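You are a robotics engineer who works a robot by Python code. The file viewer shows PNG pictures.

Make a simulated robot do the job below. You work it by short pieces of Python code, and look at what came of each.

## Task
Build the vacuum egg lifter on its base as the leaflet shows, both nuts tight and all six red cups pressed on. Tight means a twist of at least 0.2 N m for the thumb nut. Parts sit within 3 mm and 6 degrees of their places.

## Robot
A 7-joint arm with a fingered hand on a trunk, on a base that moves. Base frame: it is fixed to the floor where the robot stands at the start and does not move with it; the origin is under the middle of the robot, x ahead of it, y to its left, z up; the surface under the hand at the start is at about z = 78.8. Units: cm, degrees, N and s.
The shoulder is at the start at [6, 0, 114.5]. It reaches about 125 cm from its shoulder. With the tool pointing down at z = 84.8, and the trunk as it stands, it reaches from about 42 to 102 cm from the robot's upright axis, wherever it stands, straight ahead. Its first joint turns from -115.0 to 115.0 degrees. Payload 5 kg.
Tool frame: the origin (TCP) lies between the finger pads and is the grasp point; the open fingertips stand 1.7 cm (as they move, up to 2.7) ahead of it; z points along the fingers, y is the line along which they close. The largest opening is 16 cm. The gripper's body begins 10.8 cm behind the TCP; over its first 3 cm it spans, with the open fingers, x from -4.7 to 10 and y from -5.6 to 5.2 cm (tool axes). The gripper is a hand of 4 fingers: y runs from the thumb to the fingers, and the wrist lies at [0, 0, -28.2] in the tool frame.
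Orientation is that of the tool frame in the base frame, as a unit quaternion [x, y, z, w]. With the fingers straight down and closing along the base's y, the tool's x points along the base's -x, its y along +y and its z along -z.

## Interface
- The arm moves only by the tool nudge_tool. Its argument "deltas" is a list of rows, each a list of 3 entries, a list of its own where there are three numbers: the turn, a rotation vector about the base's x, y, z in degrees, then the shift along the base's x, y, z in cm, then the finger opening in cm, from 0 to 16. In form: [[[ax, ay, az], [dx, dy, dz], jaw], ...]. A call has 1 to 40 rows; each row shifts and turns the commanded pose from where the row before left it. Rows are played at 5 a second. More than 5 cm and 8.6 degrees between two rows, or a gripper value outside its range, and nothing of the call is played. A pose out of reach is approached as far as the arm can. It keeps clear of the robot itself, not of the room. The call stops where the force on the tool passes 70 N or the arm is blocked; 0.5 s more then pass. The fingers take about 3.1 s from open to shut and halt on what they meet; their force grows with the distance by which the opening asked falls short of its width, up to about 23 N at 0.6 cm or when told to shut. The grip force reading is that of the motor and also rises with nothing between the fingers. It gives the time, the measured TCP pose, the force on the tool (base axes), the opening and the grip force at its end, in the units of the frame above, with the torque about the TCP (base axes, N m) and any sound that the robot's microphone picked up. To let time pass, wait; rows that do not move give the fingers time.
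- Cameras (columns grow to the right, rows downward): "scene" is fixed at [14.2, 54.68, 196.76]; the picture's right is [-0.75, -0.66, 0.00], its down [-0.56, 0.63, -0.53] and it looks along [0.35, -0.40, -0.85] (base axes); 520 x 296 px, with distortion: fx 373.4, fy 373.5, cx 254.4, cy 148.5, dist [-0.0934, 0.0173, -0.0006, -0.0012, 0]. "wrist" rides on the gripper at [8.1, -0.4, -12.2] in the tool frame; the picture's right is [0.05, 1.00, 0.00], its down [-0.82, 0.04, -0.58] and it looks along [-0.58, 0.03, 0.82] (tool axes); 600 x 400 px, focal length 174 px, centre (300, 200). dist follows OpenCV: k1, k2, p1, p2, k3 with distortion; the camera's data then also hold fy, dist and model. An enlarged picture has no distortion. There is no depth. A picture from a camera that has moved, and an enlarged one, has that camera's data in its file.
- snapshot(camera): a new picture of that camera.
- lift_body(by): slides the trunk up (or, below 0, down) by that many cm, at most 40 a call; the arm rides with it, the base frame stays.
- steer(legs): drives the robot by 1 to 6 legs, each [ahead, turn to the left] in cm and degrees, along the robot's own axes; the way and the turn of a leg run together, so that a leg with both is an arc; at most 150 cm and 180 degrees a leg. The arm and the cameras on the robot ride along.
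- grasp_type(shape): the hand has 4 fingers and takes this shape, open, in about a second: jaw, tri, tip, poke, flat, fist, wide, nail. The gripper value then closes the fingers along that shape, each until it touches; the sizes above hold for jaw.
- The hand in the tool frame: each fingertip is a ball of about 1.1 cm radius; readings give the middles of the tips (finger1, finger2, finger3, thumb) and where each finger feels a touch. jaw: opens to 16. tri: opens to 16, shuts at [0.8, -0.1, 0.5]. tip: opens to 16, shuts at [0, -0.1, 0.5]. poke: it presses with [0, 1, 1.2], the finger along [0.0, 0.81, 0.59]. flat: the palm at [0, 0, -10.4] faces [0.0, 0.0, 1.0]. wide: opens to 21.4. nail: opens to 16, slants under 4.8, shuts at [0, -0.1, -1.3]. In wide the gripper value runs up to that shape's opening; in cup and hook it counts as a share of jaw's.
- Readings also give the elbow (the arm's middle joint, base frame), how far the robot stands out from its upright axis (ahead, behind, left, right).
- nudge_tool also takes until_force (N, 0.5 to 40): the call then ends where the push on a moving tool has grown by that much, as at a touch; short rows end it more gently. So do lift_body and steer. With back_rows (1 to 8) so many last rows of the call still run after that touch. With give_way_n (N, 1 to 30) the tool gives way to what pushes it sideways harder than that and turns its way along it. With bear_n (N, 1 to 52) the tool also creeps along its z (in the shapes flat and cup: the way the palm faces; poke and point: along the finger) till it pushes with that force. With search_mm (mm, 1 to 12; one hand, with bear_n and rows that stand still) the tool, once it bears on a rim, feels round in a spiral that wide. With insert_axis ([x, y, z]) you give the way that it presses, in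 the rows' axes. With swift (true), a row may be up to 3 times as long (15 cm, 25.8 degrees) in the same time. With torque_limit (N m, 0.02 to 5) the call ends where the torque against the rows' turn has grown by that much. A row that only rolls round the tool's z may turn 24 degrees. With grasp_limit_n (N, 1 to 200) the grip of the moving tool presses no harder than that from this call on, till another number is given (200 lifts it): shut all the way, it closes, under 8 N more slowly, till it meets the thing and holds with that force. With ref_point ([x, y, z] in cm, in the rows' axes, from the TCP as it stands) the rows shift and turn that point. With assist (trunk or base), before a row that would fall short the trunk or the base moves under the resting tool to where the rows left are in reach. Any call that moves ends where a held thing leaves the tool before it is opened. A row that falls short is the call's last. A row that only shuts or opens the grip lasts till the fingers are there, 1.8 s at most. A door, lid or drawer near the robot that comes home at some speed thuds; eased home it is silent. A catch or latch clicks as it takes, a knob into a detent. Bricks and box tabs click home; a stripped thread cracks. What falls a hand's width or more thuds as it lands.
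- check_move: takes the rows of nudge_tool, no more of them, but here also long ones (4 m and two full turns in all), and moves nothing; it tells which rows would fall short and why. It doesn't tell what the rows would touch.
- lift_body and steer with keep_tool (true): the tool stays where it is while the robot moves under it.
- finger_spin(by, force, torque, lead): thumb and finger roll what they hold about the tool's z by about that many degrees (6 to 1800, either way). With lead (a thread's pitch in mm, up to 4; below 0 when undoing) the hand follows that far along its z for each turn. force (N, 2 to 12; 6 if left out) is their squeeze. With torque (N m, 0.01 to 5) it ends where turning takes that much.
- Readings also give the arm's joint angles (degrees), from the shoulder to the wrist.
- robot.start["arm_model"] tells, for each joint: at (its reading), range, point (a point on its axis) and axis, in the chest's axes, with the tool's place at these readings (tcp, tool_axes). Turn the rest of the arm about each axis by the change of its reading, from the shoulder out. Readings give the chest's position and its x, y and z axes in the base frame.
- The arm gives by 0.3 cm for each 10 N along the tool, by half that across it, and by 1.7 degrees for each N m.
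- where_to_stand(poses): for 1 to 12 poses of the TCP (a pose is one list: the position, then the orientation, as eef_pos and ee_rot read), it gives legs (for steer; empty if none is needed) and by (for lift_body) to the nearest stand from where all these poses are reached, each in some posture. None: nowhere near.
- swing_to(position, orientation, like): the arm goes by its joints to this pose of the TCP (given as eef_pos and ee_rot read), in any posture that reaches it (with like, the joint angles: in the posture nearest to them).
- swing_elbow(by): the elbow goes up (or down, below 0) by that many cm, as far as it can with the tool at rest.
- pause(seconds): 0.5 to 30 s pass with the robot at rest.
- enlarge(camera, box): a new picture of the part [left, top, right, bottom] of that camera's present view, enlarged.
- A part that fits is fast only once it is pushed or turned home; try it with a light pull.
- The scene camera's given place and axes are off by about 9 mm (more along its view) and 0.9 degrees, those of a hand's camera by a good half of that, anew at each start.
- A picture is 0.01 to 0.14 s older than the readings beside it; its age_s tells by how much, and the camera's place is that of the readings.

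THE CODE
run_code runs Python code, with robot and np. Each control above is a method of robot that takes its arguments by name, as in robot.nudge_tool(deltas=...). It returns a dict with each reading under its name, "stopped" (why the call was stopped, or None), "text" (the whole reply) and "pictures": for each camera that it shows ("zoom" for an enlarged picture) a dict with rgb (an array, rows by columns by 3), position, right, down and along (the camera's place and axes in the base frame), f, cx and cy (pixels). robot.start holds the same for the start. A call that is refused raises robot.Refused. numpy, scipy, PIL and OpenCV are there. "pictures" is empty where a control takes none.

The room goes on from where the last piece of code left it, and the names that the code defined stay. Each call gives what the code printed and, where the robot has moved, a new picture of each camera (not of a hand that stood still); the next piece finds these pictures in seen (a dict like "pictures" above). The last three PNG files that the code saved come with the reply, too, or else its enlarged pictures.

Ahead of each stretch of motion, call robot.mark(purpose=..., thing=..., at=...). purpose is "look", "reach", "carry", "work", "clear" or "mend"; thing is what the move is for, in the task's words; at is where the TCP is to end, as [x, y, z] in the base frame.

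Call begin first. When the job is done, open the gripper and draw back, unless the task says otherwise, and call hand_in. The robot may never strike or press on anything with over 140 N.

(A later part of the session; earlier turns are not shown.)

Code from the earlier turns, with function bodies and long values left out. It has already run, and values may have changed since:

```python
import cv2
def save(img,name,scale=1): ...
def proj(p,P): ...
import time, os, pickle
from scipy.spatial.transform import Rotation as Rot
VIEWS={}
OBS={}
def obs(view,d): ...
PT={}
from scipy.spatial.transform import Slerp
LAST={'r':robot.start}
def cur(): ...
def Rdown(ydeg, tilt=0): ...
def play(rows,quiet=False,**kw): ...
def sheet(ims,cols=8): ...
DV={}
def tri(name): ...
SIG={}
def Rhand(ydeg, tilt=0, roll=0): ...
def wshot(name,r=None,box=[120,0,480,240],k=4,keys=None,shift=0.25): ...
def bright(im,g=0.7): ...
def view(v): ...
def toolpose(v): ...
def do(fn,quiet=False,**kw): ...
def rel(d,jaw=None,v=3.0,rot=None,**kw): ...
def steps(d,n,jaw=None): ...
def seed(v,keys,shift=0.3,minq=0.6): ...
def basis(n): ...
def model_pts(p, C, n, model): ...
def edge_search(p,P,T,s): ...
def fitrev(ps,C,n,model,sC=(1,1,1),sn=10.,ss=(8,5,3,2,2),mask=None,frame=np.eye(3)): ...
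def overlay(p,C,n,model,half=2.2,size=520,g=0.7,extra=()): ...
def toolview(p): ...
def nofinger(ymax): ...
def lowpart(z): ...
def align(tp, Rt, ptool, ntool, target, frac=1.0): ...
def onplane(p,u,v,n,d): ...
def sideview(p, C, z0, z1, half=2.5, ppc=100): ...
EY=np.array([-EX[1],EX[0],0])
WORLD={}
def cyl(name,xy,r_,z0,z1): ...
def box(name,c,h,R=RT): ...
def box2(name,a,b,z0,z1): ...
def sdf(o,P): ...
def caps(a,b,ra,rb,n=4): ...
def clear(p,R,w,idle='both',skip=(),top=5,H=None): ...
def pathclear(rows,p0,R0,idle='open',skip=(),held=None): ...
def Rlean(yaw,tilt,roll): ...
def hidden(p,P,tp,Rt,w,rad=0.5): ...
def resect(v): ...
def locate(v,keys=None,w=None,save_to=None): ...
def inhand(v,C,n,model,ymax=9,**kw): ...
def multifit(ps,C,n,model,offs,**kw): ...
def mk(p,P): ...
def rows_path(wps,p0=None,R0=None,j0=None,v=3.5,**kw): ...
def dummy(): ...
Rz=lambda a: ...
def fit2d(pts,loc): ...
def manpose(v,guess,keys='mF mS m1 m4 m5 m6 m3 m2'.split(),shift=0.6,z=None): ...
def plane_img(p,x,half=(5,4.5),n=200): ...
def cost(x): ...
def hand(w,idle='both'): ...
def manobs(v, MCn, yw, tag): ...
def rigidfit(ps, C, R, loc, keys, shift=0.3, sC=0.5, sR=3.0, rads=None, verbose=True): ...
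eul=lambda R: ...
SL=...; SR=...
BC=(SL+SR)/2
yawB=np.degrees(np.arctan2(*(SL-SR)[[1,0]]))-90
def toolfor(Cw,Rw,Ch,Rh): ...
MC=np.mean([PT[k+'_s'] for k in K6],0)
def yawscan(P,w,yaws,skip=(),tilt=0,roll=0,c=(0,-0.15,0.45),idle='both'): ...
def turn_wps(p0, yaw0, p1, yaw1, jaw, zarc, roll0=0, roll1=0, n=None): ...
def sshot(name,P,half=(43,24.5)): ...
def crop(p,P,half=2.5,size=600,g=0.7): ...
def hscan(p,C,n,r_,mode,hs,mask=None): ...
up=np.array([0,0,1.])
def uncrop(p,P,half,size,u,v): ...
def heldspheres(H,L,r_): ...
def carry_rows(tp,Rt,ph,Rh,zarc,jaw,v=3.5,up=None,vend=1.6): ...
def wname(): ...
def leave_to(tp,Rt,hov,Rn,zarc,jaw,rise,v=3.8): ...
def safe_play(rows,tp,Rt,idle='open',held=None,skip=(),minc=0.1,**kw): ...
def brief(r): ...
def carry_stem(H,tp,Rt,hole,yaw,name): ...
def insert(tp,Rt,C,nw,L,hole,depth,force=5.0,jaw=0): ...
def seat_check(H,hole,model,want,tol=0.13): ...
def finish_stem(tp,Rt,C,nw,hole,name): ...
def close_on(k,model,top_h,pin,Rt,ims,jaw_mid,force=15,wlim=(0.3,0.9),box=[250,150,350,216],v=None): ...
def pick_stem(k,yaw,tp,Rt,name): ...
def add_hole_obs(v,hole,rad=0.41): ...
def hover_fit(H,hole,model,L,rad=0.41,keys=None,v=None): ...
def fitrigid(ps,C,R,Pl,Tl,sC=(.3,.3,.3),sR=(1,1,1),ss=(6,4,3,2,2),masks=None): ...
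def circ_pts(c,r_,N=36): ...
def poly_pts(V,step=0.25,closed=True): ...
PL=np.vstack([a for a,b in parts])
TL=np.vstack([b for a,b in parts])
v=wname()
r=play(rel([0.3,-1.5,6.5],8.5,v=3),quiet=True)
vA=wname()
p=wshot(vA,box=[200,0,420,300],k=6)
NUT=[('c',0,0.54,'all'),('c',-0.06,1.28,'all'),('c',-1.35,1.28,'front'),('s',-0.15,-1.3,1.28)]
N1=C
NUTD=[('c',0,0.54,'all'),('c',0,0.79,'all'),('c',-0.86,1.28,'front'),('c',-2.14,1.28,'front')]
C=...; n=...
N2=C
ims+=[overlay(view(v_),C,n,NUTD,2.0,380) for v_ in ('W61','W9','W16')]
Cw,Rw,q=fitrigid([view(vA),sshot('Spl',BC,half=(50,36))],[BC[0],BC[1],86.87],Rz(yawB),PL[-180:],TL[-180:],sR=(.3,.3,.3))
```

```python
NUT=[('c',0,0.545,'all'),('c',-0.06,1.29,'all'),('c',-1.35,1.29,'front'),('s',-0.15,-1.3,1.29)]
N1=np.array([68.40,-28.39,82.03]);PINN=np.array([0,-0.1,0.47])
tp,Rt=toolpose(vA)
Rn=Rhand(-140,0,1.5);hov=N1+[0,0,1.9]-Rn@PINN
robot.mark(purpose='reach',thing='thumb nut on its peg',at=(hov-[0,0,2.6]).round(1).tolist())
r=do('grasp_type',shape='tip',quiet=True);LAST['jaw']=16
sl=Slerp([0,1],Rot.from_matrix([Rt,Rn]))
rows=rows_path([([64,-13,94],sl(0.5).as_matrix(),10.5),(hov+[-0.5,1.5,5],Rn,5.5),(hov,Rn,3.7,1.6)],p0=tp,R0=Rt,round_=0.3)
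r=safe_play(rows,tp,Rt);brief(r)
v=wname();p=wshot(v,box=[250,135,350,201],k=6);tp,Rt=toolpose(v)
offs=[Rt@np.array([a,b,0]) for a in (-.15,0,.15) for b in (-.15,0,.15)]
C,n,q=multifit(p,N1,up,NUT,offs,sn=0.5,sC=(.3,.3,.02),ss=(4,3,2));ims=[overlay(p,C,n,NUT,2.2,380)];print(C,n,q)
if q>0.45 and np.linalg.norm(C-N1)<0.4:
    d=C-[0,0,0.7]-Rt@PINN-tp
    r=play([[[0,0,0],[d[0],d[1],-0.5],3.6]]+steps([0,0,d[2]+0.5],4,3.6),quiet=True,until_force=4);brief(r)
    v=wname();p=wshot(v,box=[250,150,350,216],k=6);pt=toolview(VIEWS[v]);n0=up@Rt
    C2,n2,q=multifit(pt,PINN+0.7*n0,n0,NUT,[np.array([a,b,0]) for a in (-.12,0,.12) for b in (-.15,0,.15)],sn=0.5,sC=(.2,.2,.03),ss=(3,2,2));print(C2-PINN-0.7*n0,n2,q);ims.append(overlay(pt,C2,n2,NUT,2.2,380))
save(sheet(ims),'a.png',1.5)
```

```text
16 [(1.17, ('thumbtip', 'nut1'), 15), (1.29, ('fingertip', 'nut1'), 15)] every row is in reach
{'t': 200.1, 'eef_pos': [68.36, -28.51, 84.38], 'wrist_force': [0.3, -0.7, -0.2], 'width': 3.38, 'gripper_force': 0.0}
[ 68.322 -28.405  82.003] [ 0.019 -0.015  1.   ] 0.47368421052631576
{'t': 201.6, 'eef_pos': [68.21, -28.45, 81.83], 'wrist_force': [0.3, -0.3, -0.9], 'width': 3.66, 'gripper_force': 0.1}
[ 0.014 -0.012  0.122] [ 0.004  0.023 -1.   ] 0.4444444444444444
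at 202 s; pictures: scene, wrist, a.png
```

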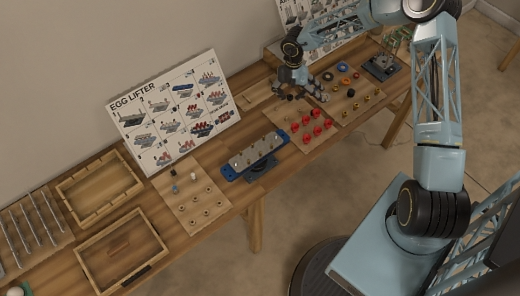

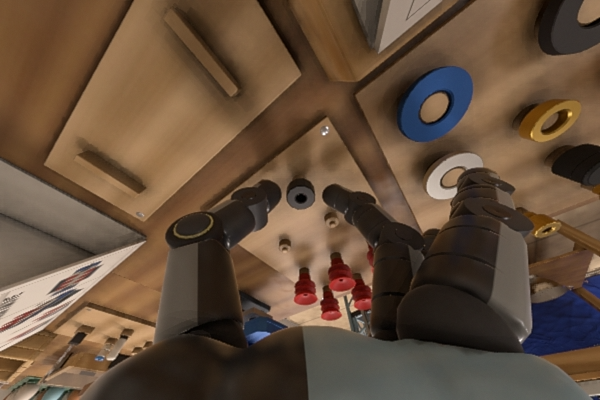

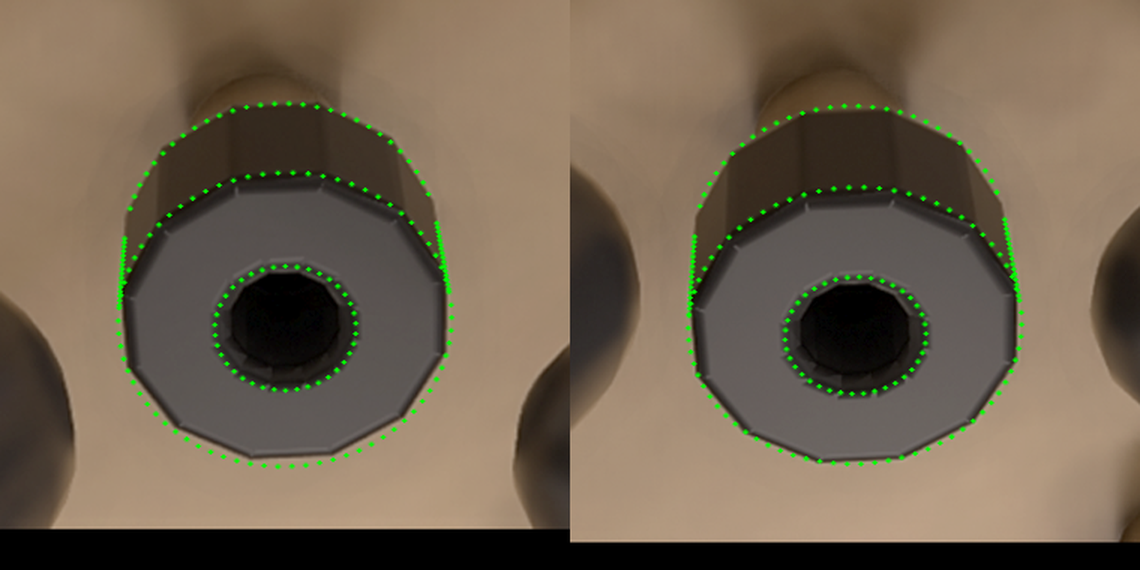

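```python
def ngon(R_,h,ph=0,N=12): 
    th=np.radians(ph)+np.arange(N)*2*np.pi/N;return np.stack([R_*np.cos(th),R_*np.sin(th),h+0*th],1)
def nut_model():
    parts=[('top',)+poly_pts(ngon(1.3,-0.07),0.12),('bot',)+poly_pts(ngon(1.3,-1.33),0.12),('hole',)+circ_pts([0,0,0],0.55,40),('neck',)+circ_pts([0,0,-2.15],0.8,50),('nhole',)+circ_pts([0,0,-2.2],0.55,40)]
    for v_ in ngon(1.3,0): parts.append(('edge',)+poly_pts([v_+[0,0,-0.15],v_+[0,0,-1.25]],0.15,closed=False))
    return np.vstack([a[1] for a in parts]),np.vstack([a[2] for a in parts]),np.concatenate([[a[0]]*len(a[1]) for a in parts])
NP,NT,NK=nut_model()
def nut_vis(p,C,R,fing=None):
    cam=(p['position']-C)@R;V=cam-NP;V/=np.linalg.norm(V,axis=1)[:,None];D=NP*[1,1,0];D/=np.linalg.norm(D,axis=1)[:,None];f=(D*V).sum(1);above=V[:,2]>0
    k=np.where(NK=='top',above|(f>0),np.where(NK=='hole',above,np.where(NK=='bot',(f>0.03)|~above,np.where(NK=='edge',f>-0.1,np.where(NK=='nhole',~above,(f>0)|~above)))))
    # points of the neck hidden by the body, and of the body hidden by the neck
    for i in np.where(k)[0]:
        Q=NP[i]+V[i]*np.linspace(0.12,4,40)[:,None];r_=np.linalg.norm(Q[:,:2],axis=1)
        if (((Q[:,2]<-0.1)&(Q[:,2]>-1.35)&(r_<1.2))|((Q[:,2]<-1.4)&(Q[:,2]>-2.15)&(r_<0.76))).any(): k[i]=False
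    if fing is not None:
        tp_,Rt_,w=fing;H=hand(w,'both');A=np.vstack([H[n_] for n_ in H if n_ not in('cam','wrist') or p['cam']=='scene']);Cs=tp_+A[:,:3]@Rt_.T;Pw=C+NP@R.T
        for i in np.where(k)[0]:
            d=Pw[i]-p['position'];L=np.linalg.norm(d);d/=L;t=np.clip((Cs-p['position'])@d,0,L)
            if (np.linalg.norm(Cs-p['position']-t[:,None]*d,axis=1)<A[:,3]*0.95).any(): k[i]=False
    return k
def fitnut(ps,C,n,fing=None,phases=(0,7.5,15,22.5),offs=(np.zeros(3),),sC=(.15,.15,.15),sn=3.):
    a,b,n=basis(n);best=None
    for ph in phases:
      for o in offs:
        R=np.stack([a,b,n],1)@Rz(ph);ms=[(lambda P,k=nut_vis(p,np.array(C)+o,R,fing):k) for p in ps]
        sR=np.abs(n)*8+sn*(1-np.abs(n))
        res=fitrigid(ps,np.array(C)+o,R,NP,NT,sC=sC,sR=sR,ss=(4,3,2),masks=ms)
        if best is None or res[2]>best[2]: best=res
    return best
def nut_overlay(p,C,R,fing=None,half=2.2,size=500):
    c=C-R[:,2]*1.0;im=crop(p,c,half,size,g=0.6);k=nut_vis(p,C,R,fing)
    uv0=proj(p,c)[0];hp=half*p['f']/((c-p['position'])@p['along']);s=size/(2*hp)
    for q in (proj(p,C+NP[k]@R.T)-uv0)*s+size/2-.5: cv2.circle(im,(int(round(q[0]*8)),int(round(q[1]*8))),7,(0,255,0),-1,cv2.LINE_AA,3)
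    return im
r=play([[[0,0,0],[0,0,0],1.0]],quiet=True,grasp_limit_n=12);brief(r)
tp=tp+d
robot.mark(purpose='carry',thing='thumb nut to the left stud',at=[61.0,10.9,90.6])
WORLD.pop('nut1');cyl('pg4',N1,.75,78.8,79.8);cyl('pg4p',N1,.33,78.8,80.3)
HN=(np.array([0,-0.12,-0.2]),up@Rt)
ph,Rh=align(None,Rdown(-175),HN[0]-2.2*HN[1],HN[1],SL+[0,0,0.6])
rows=steps([0,0,1.4],2,1.0)+carry_rows(tp+[0,0,1.4],Rt,ph,Rh,93.5,1.0)
r=safe_play(rows,tp,Rt,'both',held=(2.3,[[0,-0.1,0.5,1.3],[0,-0.1,1.4,0.7]]),skip=['pg4','pg4p','rtray']);brief(r)
v=wname();p=wshot(v,box=[200,90,400,280],k=6);s=sshot('S'+v[1:],ph)
save(bright(p['rgb']),'a.png',0.8);save(crop(s,ph-[0,0,2],5,700),'b.png')
```

```text
{'t': 202.9, 'eef_pos': [68.25, -28.42, 81.78], 'wrist_force': [1.2, 1.0, -0.2], 'mean force': [0.27, 0.22, 0.04], 'width': 2.31, 'gripper_force': 12.2, 'touch': [None, [0.21, 1.16, 0.45], None, [-0.1, -1.35, 0.45]]}
19 [(0.45, ('held', 'studL'), 18), (1.29, ('idle1', 'o1'), 0), (1.36, ('idle3', 'nut2n'), 0)] every row is in reach
{'t': 207.1, 'eef_pos': [60.86, 10.97, 91.27], 'wrist_force': [-0.1, 0.3, 0.1], 'width': 2.28, 'gripper_force': 11.9, 'touch': [None, [0.13, 1.2, 0.49], None, [-0.09, -1.28, 0.41]]}
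at 207 s; pictures: scene, wrist, a.png, b.png
```

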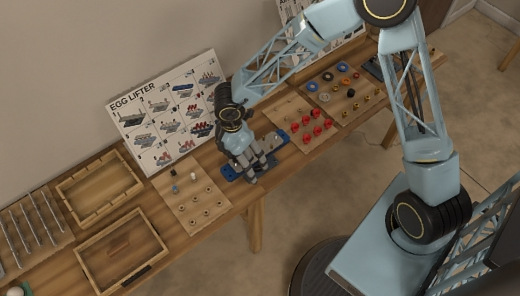

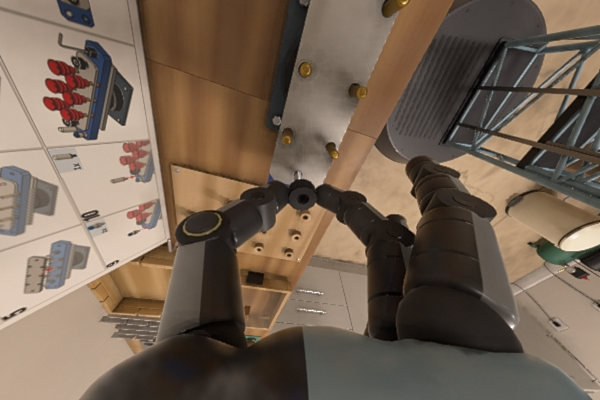

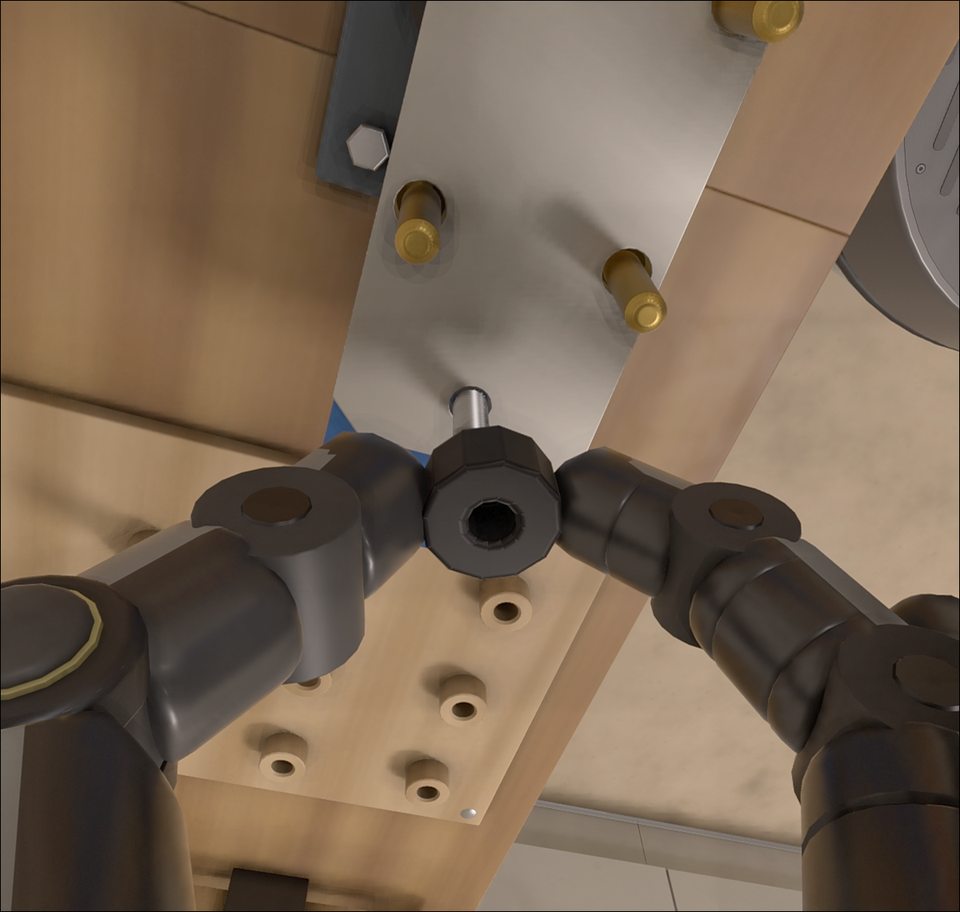

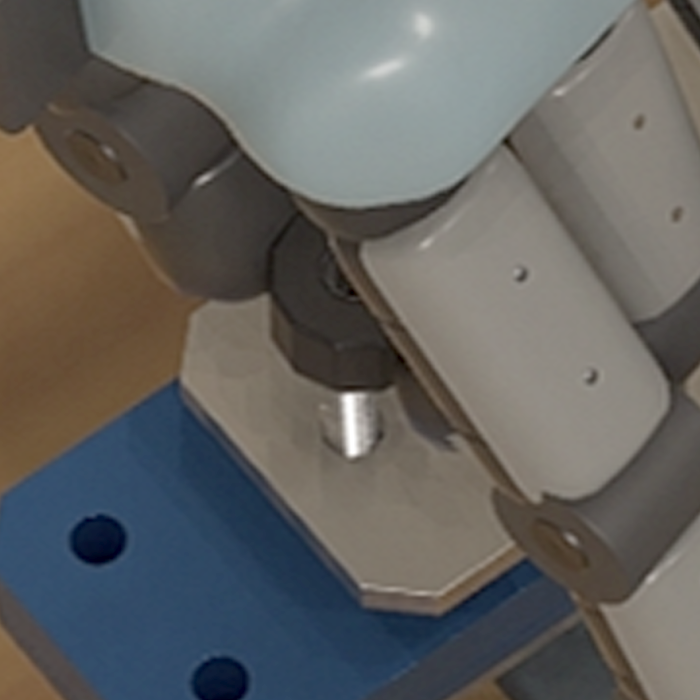

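```python
obs(v,{k:np.array(uv)/.8 for k,uv in dict(top_m1=(418,243),top_m4=(647,315),top_m5=(777,18),bLb=(368,147),sln=(469,813)).items()})
for k in ('top_m1','top_m4','top_m5'): SIG[k,v]=3
print(resect(v),DV[v]);tp,Rt=toolpose(v);print(tp);p=view(v)
fing=(tp,Rt,2.3)
t0=time.time()
C,R,q=fitnut([p,s],tp+Rt@HN[0],Rt@HN[1],fing,offs=[Rt@np.array(o) for o in ((0,0,0),(0,.1,0),(.1,.05,0))]);print(time.time()-t0)
print('tool',(C-tp)@Rt,R[:,2]@Rt,q,'neck-stud',C-2.2*R[:,2]-SL,'axis',R[:,2])
Cs,ns,q=fitrev([p,s],SL,up,[('s',-0.9,-1.8,0.4)],sn=0.01,sC=(.1,.1,.001),ss=(3,2,2),mask=lambda p_,P:P[:,2]<87.8);print('stud',Cs-SL,q)
save(sheet([nut_overlay(p,C,R,fing,2.4,600),nut_overlay(s,C,R,fing,2.8,600)]),'a.png')
```

```text
{'sln': np.float64(1.13566230109985), 'bLb': np.float64(1.5121649640112158), 'top_m1': np.float64(0.4229516828900013), 'top_m4': np.float64(1.0265905023916675), 'top_m5': np.float64(9.336115311526362)} [ 0.054  0.028 -0.004 -0.033 -0.023  0.044]
[60.781 10.882 91.375]
4.166954040527344
tool [ 0.098  0.044 -0.373] [-0.008  0.05  -0.999] 0.6706827309236948 neck-stud [-0.248 -0.093  0.797] axis [-0.023  0.01   1.   ]
stud [-0.024  0.083  0.   ] 0.7272727272727273
at 207 s; pictures: a.png
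```

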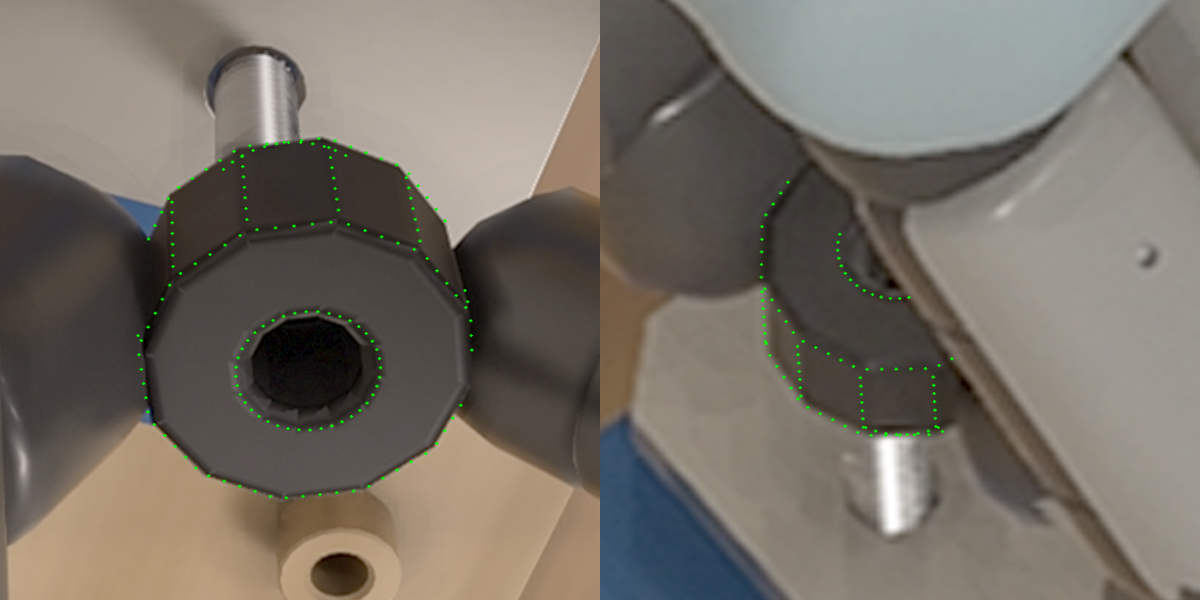

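```python
nw=R[:,2];HN=((C-tp)@Rt,nw@Rt)
p2,R2=align(tp,Rt,HN[0]-2.2*HN[1],HN[1],SL+[-0.01,0.03,0.35],0.8)
row=[np.degrees(Rot.from_matrix(R2@Rt.T).as_rotvec()).tolist(),(p2-tp).tolist(),1.0]
r=play([row]+steps([0,0,-1.2],8,1.0),until_force=3)
def nut_state(HN,S_,w=2.3,box=[200,90,400,280],land=None):
    v=wname();p=wshot(v,box=box,k=6);tp,Rt=toolpose(v);s=sshot('S'+v[1:],tp)
    if land:
        for k in land:
            Cc,nn_,q=multifit(p,PT[k],up,[('c',0,0.18,'all'),('c',-0.16,0.39,'all'),('s',-0.25,-1.5,0.39)],[np.array([a,b,0]) for a in (-.12,0,.12) for b in (-.12,0,.12)],sn=0.05,sC=(.3,.3,.002),ss=(4,3,2))
            if q>0.6: OBS.setdefault(k,{})[v]=proj(p,Cc)[0];SIG[k,v]=1.5
        if any(v in OBS.get(k,{}) for k in land): resect(v)
        p=view(v);tp,Rt=toolpose(v)
    fing=(tp,Rt,w)
    C,R,q=fitnut([p,s],tp+Rt@HN[0],Rt@HN[1],fing,offs=[Rt@np.array(o) for o in ((0,0,0),(0,-.1,0),(-.1,0,0),(0,0,.15),(0,0,-.15))])
    print('tcp',tp,'in tool',(C-tp)@Rt,R[:,2]@Rt,round(q,2),'| neck-stud',C-2.2*R[:,2]-S_,'axis',R[:,2],'top z',C[2].round(3))
    save(sheet([nut_overlay(p,C,R,fing,2.6,600),nut_overlay(s,C,R,fing,3.0,600)]),'a.png')
    return tp,Rt,C,R
PT['top_m1']=PT['top_m1'];tp,Rt,C,R=nut_state(HN,SL,land=['top_m1','top_m4'])
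```

```text
t: 209.3 | eef_pos: [61.14, 11.07, 89.77] | ee_rot: [0.736, -0.677, -0.018, 0.014] | wrist_force: [-2.0, -1.5, 0.6] | torque: [-0.01, 0.04, -0.03] | width: 2.27 | gripper_force: 11.8 | fingertips: [[2.96, 9.36, 0.38], [0.05, 2.01, 0.56], [-3.01, 9.55, 0.52], [0.02, -2.28, 0.26]] | touch: [-, [0.17, 1.31, 0.46], -, [-0.1, -1.25, 0.37]] | joint angles: [23.2, 39.8, 43.2, 117.1, 140.1, -41.7, 40.9]
tcp [61.131 11.036 89.803] in tool [ 0.074  0.071 -0.365] [-0.033  0.054 -0.998] 0.68 | neck-stud [ 0.053  0.044 -0.781] axis [-0.011  0.026  1.   ] top z 90.17
at 209 s; pictures: scene, wrist, a.png
```

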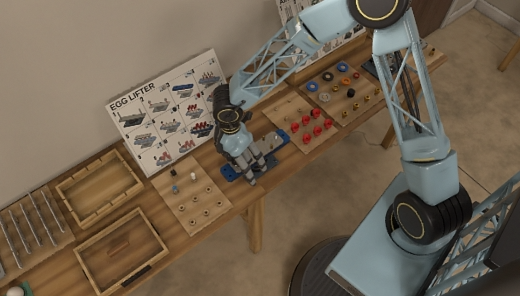

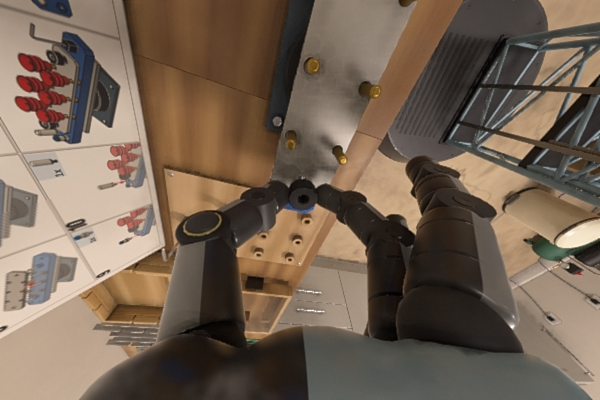

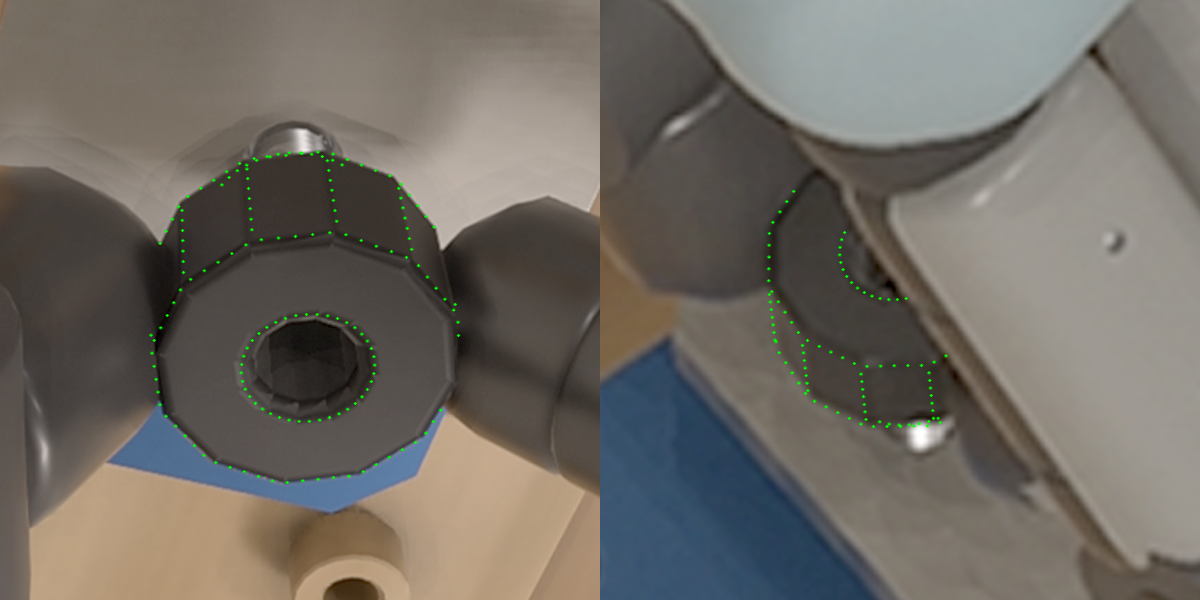

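```python
r=play([[[0,0,0],[-0.05,-0.08,-0.1],1.0]]+steps([0,0,-1.2],8,1.0),until_force=3.5)
tp,Rt,C,R=nut_state(HN,SL,land=['top_m1','top_m4'])
```

```text
t: 211.1 | eef_pos: [60.97, 11.0, 89.26] | ee_rot: [0.736, -0.677, -0.017, 0.014] | wrist_force: [-1.7, -1.1, 0.9] | torque: [0.04, 0.05, 0.0] | width: 2.27 | gripper_force: 12.1 | fingertips: [[2.96, 9.36, 0.38], [0.05, 2.01, 0.56], [-3.01, 9.55, 0.52], [0.02, -2.23, 0.28]] | touch: [-, [0.18, 1.28, 0.49], -, [-0.08, -1.24, 0.4]] | joint angles: [23.0, 40.2, 42.7, 117.3, 139.6, -41.2, 41.3] | stopped in row 6: the force on the tool changed by as much as was asked; the commanded pose now lies on the row's line, as far along as the tool got
tcp [61.124 10.944 89.312] in tool [ 0.057  0.092 -0.299] [-0.002  0.042 -0.999] 0.69 | neck-stud [-0.009  0.034 -1.339] axis [ 0.002 -0.004  1.   ] top z 89.614
at 211 s; pictures: scene, wrist, a.png
```

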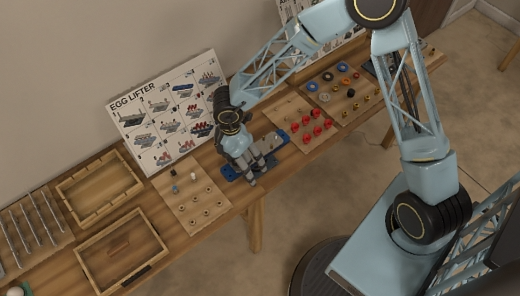

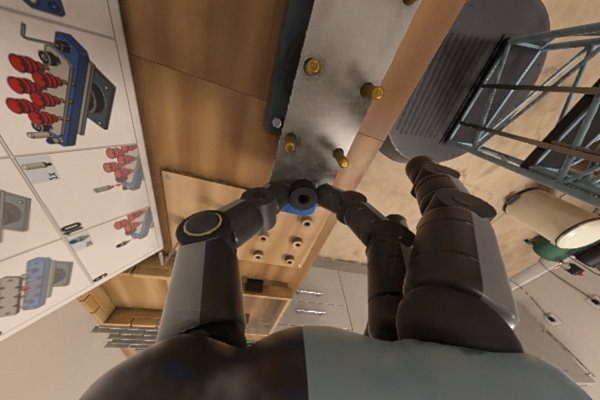

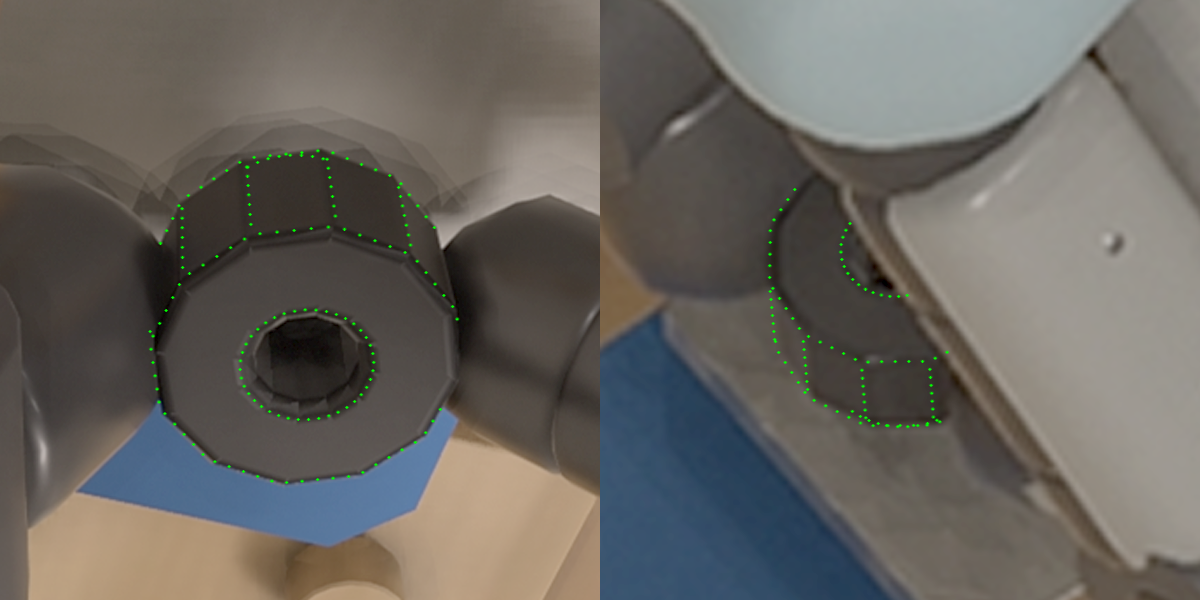

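```python
robot.mark(purpose='work',thing='thumb nut on the left stud',at=[61.1,10.9,88.8])
r=do('finger_spin',by=720,force=6,lead=1.25)
LAST['jaw']=r['width']
HN=((C-tp)@Rt,R[:,2]@Rt)
tp,Rt,C,R=nut_state(HN,SL,w=2.8,land=['top_m1','top_m4'])
```

```text
t: 261.7 | eef_pos: [60.99, 10.87, 89.08] | ee_rot: [0.729, -0.684, -0.019, 0.019] | wrist_force: [-0.9, 0.6, 0.1] | mean force: [0.17, -0.15, 0.13] | torque: [-0.01, 0.04, 0.0] | width: 3.06 | gripper_force: 0.1 | fingertips: [[3.01, 12.23, -1.24], [0.0, 2.52, 0.54], [-2.94, 12.41, -1.52], [0.02, -2.8, 0.43]] | joint angles: [28.3, 44.3, 50.3, 117.0, 132.2, -45.7, 48.2] | fingers rolled: 720.0 | strokes: 6
tcp [61.05  10.858 89.135] in tool [-0.018  0.017 -0.263] [ 0.011  0.05  -0.999] 0.68 | neck-stud [-0.019  0.045 -1.554] axis [ 0.005 -0.011  1.   ] top z 89.398
at 262 s; pictures: scene, wrist, a.png
```

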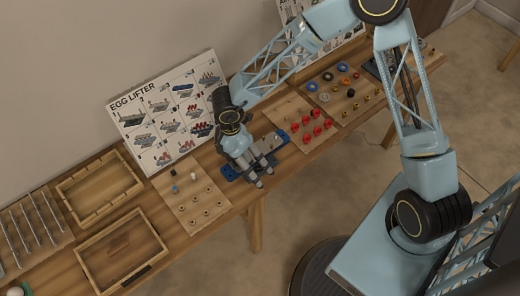

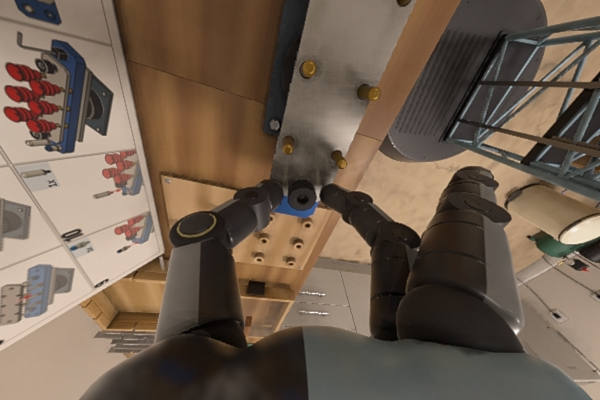

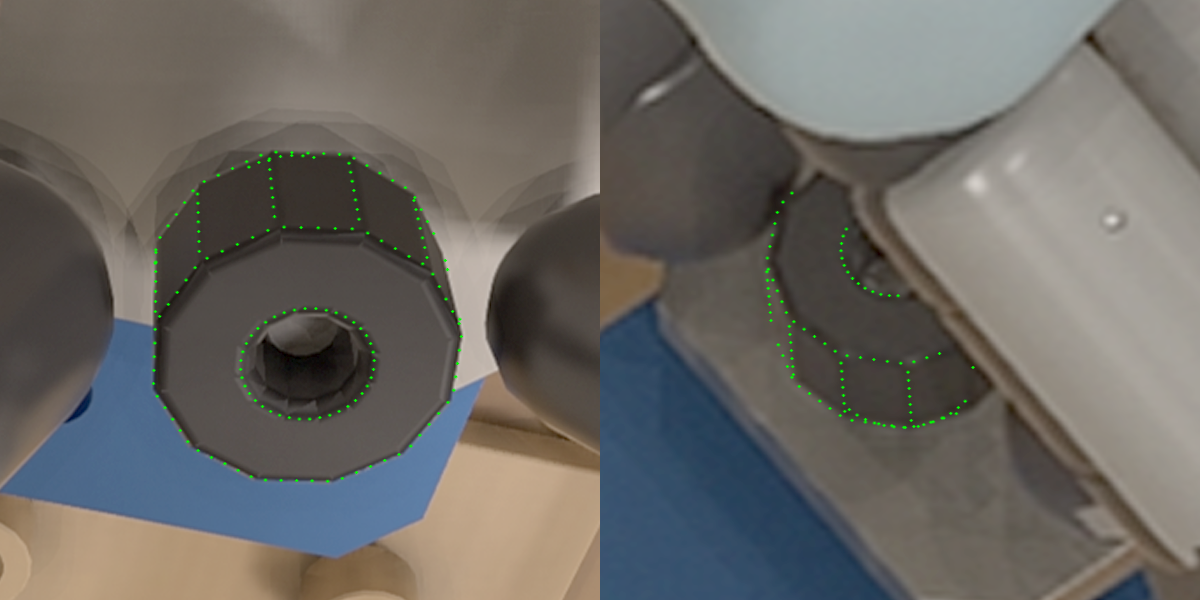

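```python
r=do('finger_spin',by=1440,force=6,lead=1.25,torque=0.3)
LAST['jaw']=r['width']
HN=((C-tp)@Rt,R[:,2]@Rt)
tp,Rt,C,R=nut_state(HN,SL,w=2.8,land=['top_m1','top_m4'])
```

```text
t: 340.1 | eef_pos: [61.03, 10.84, 89.08] | ee_rot: [0.796, -0.604, -0.025, 0.019] | wrist_force: [0.0, 0.5, -0.1] | mean force: [-0.24, 0.06, 0.28] | torque: [-0.03, -0.04, 0.02] | width: 2.77 | gripper_force: 0.1 | fingertips: [[3.04, 12.42, -1.47], [-0.02, 2.4, 0.68], [-2.97, 12.52, -1.49], [0.02, -2.7, 0.36]] | joint angles: [30.7, 46.8, 54.0, 116.6, 129.5, -48.5, 38.2] | fingers rolled: 886.0 | strokes: 9 | stopped: the twist at the wrist rose to the torque asked for
tcp [61.084 10.869 89.117] in tool [-0.043  0.028 -0.017] [-0.001  0.062 -0.998] 0.67 | neck-stud [-0.013  0.084 -1.816] axis [ 0.003 -0.016  1.   ] top z 89.136
at 340 s; pictures: scene, wrist, a.png
```

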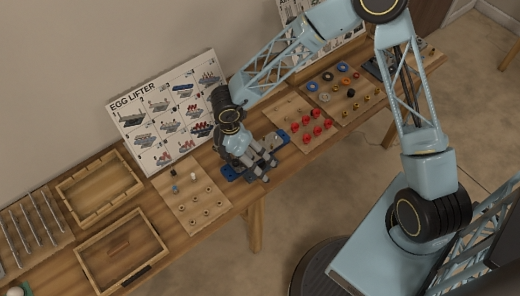

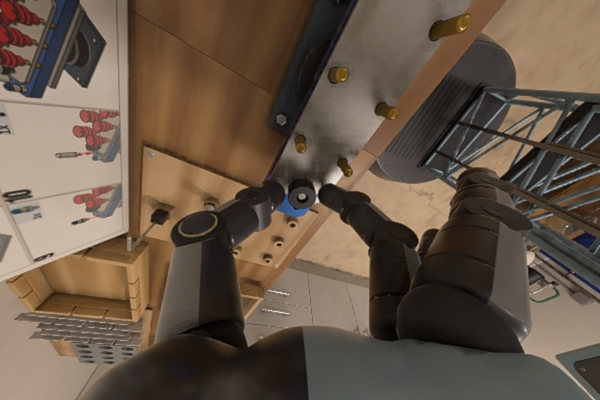

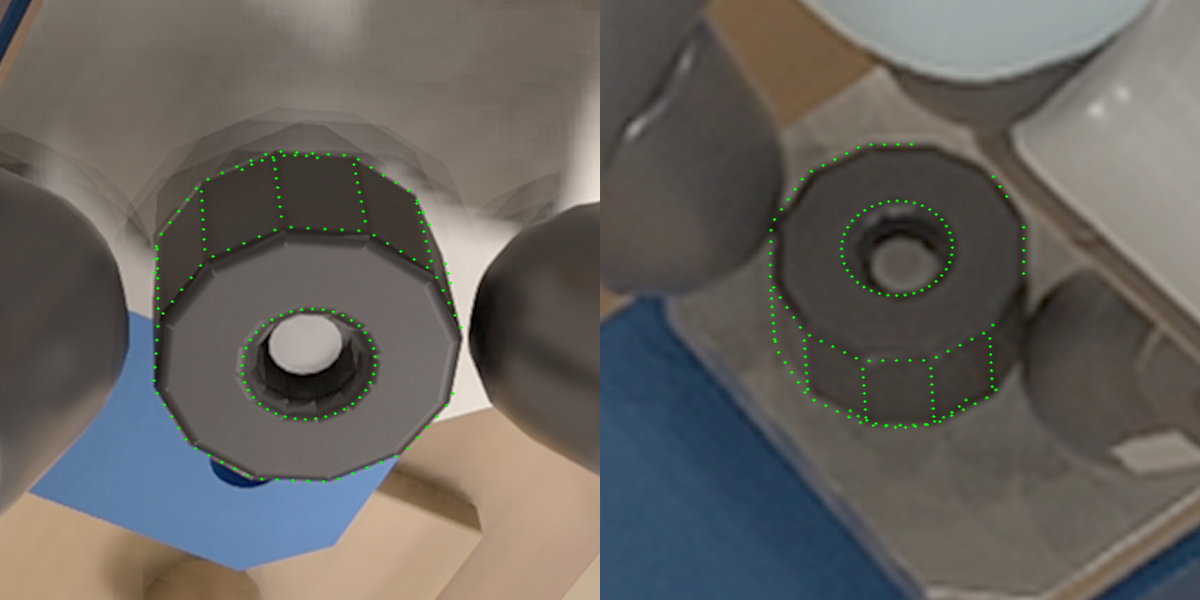

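```python
r=robot.snapshot(camera='scene');a=r['pictures']['scene']['rgb']
r=robot.snapshot(camera='wrist');b=r['pictures']['wrist']['rgb']
save(bright(a,0.8),'a.png',2);save(bright(b,0.8),'b.png',1.6)
print(LAST['r']['text'])
print({k:WORLD[k] for k in ['nut2','nut2n','c3','c3n','rtray','otray','o2','g1','pg3','pg3p','pg4','pg4p','pg2','man','plate','studR','bossB','spR','crate','crate2','obox']})
```

```text
t: 340.1
eef_pos: [61.03, 10.84, 89.08]
ee_rot: [0.796, -0.604, -0.025, 0.019]
wrist_force: [0.0, 0.5, -0.1]
mean force: [-0.24, 0.06, 0.28]
torque: [-0.03, -0.04, 0.02]
width: 2.77
gripper_force: 0.1
shape: tip
fingertips: [[3.04, 12.42, -1.47], [-0.02, 2.4, 0.68], [-2.97, 12.52, -1.49], [0.02, -2.7, 0.36]]
joint angles: [30.7, 46.8, 54.0, 116.6, 129.5, -48.5, 38.2]
elbow: [40.61, -16.48, 147.42]
trunk travel left (down, up): [-50.4, 48.6]
robot x, y, heading: [-0.09, 0.06, 0.2]
stands out: [69.5, 31.0, 35.0, 35.0]
chest position: [-0.12, -0.06, 114.92]
chest axes: [[1.0, 0.0, -0.0001], [0.0, 1.0, 0.0], [0.0001, 0.0, 1.0]]
fingers rolled: 886.0
strokes: 9
stopped: the twist at the wrist rose to the torque asked for
{'nut2': ('cyl', array([ 57.333, -29.667]), 1.3, 78.8, 80.2), 'nut2n': ('cyl', array([ 57.333, -29.667]), 0.8, 78.8, 81.0), 'c3': ('cyl', array([ 55.485, -28.347]), 1.55, 80.9, 83.25), 'c3n': ('cyl', array([ 55.485, -28.347]), 0.87, 78.8, 81), 'rtray': ('box', array([ 59.605, -23.61 ,  78.55 ]), array([12.999,  8.72 ,  0.25 ]), array([[ 0.985,  0.175,  0.   ],
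       [-0.175,  0.985,  0.   ],
       [ 0.   ,  0.   ,  1.   ]])), 'otray': ('box', array([ 55.25, -47.75,  78.55]), array([13.046, 13.745,  0.25 ]), array([[ 0.985,  0.175,  0.   ],
       [-0.175,  0.985,  0.   ],
       [ 0.   ,  0.   ,  1.   ]])), 'o2': ('cyl', array([ 58.486, -38.759]), 2.3, 78.8, 80.5), 'g1': ('cyl', array([ 47.334, -36.259]), 1.15, 78.8, 82.1), 'pg3': ('cyl', array([ 62.344, -27.247]), 0.75, 78.8, 79.8), 'pg3p': ('cyl', array([ 62.344, -27.247]), 0.33, 78.8, 80.25), 'pg4': ('cyl', array([ 68.4 , -28.39]), 0.75, 78.8, 79.8), 'pg4p': ('cyl', array([ 68.4 , -28.39]), 0.33, 78.8, 80.3), 'pg2': ('cyl', array([ 63.596, -20.346]), 0.75, 78.8, 79.8), 'man': ('box', array([59.469,  2.192, 84.724]), array([ 3. , 13.9,  0.8]), array([[ 0.985,  0.175,  0.   ],
       [-0.175,  0.985, -0.   ],
       [-0.   ,  0.   ,  1.   ]])), 'plate': ('box', array([59.512,  2.194, 86.55 ]), array([ 3.  , 10.3 ,  0.33]), array([[ 0.985,  0.175,  0.   ],
       [-0.175,  0.985, -0.   ],
       [-0.   ,  0.   ,  1.   ]])), 'studR': ('cyl', array([57.945, -6.465]), 0.4, 82, 88.8), 'bossB': ('cyl', array([57.97 , -6.466]), 1.1, 85, 86.22), 'spR': ('cyl', array([57.96 , -6.473]), 1.1, 82.3, 83.8), 'crate': ('box', array([67.2  , 56.311, 80.9  ]), array([10.455, 12.417,  2.6  ]), array([[ 0.985,  0.175,  0.   ],
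       [-0.175,  0.985,  0.   ],
       [ 0.   ,  0.   ,  1.   ]])), 'crate2': ('box', array([87.5 , 48.75, 80.65]), array([ 5.415, 12.389,  2.35 ]), array([[ 0.985,  0.175,  0.   ],
       [-0.175,  0.985,  0.   ],
       [ 0.   ,  0.   ,  1.   ]])), 'obox': ('box', array([ 80.225, -63.29 ,  81.95 ]), array([12.33 , 24.937,  3.65 ]), array([[ 0.985,  0.175,  0.   ],
       [-0.175,  0.985,  0.   ],
       [ 0.   ,  0.   ,  1.   ]]))}
at 340 s; pictures: a.png, b.png
```

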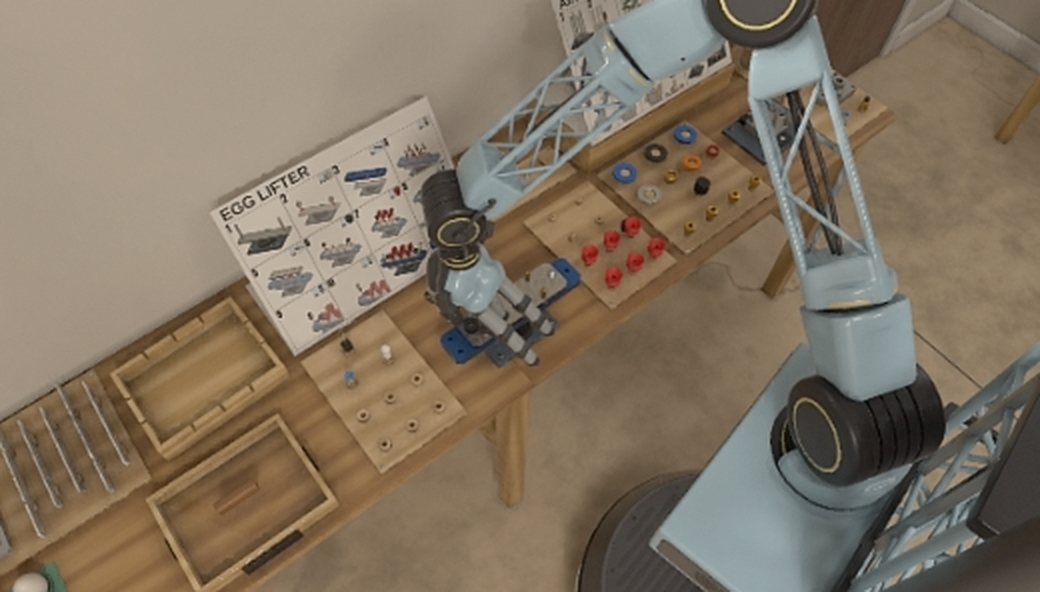

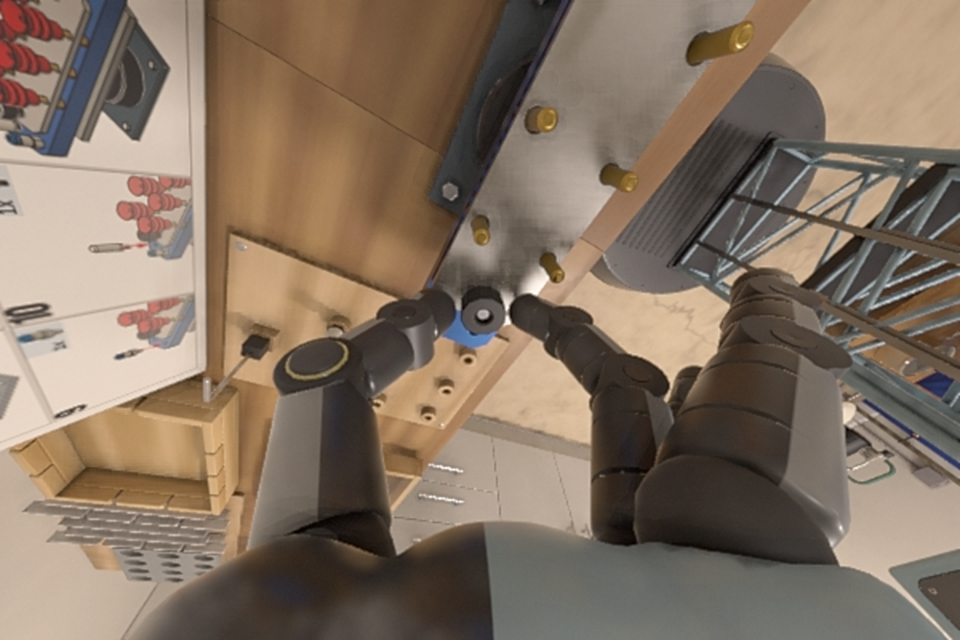

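```python
am=robot.start['arm_model']
print(am if len(str(am))<2500 else str(am)[:2500])
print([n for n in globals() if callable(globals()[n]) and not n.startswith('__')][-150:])
cyl('nutL',SL,1.3,86.87,89.15)
def longrows(p0,R0,poses,j=3.6):
    rows=[];p=np.array(p0,float);R=R0
    for q,Q in poses:
        rows.append([np.degrees(Rot.from_matrix(Q@R.T).as_rotvec()).tolist(),(np.array(q,float)-p).tolist(),j]);p=np.array(q,float);R=Q
    return rows
tp,Rt=cur()
N2=np.array([57.30,-29.67,80.2]);E=MC+(-12.4)*EY;E[2]=86.85
def seq(yp,mid):
    P=[(tp+[0,0,4],Rt)]
    for f,y in mid: P.append((tp+(N2-tp)*f*[1,1,0]+[0,0,5],Rdown(y)))
    P+=[(N2+[0,0,6],Rdown(yp)),(N2+[0,0,.5],Rdown(yp,-5)),(N2+[1,-1,7],Rdown(yp)),((N2+E)/2+[0,0,7],Rdown(20,40)),(E+[0,0,2],Rdown(-10,80)),(E,Rdown(-10,80)),(E,Rdown(-10,30)),(E,Rdown(-10,-28)),(E+[0,0,5],Rdown(-10,-10)),(SR+[0,0,3],Rdown(-10,62)),(SR,Rdown(-10,62)),(SR+[0,0,1.5],Rdown(-10,0))]
    return P
for yp,mid in [(53,[(.3,-95),(.7,-20)]),(42,[(.3,-95),(.7,-20)]),(53,[(.5,-235)])]:
    print(yp,robot.check_move(deltas=longrows(tp,Rt,seq(yp,mid)))['text'],'\n')
```

```text
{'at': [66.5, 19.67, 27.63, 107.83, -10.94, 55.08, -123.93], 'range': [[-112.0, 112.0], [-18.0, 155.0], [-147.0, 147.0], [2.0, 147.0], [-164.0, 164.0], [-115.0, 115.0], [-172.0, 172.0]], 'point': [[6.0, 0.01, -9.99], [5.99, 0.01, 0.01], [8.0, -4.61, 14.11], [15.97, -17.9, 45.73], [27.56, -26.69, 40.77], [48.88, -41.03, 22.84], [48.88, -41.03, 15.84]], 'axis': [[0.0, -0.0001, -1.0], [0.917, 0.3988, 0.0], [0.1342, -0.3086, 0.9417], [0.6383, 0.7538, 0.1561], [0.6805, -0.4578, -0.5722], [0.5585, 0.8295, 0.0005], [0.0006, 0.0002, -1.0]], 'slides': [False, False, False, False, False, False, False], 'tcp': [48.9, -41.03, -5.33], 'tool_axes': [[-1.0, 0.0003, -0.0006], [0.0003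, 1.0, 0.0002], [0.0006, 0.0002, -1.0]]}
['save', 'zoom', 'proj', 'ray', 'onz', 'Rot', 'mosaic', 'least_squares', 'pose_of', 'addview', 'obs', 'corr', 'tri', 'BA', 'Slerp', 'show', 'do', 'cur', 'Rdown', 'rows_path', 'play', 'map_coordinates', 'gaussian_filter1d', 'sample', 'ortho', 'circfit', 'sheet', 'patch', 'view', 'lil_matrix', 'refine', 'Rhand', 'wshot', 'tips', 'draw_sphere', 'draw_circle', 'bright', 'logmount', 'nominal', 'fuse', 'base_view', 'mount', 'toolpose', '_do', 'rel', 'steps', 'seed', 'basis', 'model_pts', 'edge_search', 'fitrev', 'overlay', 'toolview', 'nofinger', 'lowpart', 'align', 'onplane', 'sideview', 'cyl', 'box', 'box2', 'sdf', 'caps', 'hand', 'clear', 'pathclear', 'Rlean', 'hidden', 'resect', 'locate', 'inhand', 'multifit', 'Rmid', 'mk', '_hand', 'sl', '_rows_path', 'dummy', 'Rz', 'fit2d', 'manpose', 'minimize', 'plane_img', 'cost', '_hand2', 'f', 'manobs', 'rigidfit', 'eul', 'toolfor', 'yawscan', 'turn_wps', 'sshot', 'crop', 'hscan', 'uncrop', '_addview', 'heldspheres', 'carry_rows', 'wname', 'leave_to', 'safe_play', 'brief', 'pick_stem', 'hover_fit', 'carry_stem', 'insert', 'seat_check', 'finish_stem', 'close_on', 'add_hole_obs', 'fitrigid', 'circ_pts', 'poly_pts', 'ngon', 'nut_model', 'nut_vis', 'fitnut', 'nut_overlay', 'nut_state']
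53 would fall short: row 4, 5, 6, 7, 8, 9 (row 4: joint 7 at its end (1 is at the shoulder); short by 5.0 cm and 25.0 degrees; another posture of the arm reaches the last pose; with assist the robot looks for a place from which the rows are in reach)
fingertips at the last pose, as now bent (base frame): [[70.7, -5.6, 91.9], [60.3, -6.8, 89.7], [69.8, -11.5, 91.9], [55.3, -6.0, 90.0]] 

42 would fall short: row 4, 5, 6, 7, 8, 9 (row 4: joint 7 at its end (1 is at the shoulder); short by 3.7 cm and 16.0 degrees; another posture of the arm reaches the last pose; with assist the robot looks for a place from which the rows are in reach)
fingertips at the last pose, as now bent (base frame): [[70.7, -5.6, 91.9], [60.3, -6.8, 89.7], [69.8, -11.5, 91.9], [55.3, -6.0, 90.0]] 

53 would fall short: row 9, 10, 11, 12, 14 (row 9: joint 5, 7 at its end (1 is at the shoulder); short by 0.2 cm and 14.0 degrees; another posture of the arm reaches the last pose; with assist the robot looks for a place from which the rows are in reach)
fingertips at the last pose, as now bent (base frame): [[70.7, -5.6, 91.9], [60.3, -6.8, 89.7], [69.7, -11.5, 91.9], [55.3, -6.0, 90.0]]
at 340 s; pictures: scene, wrist
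```

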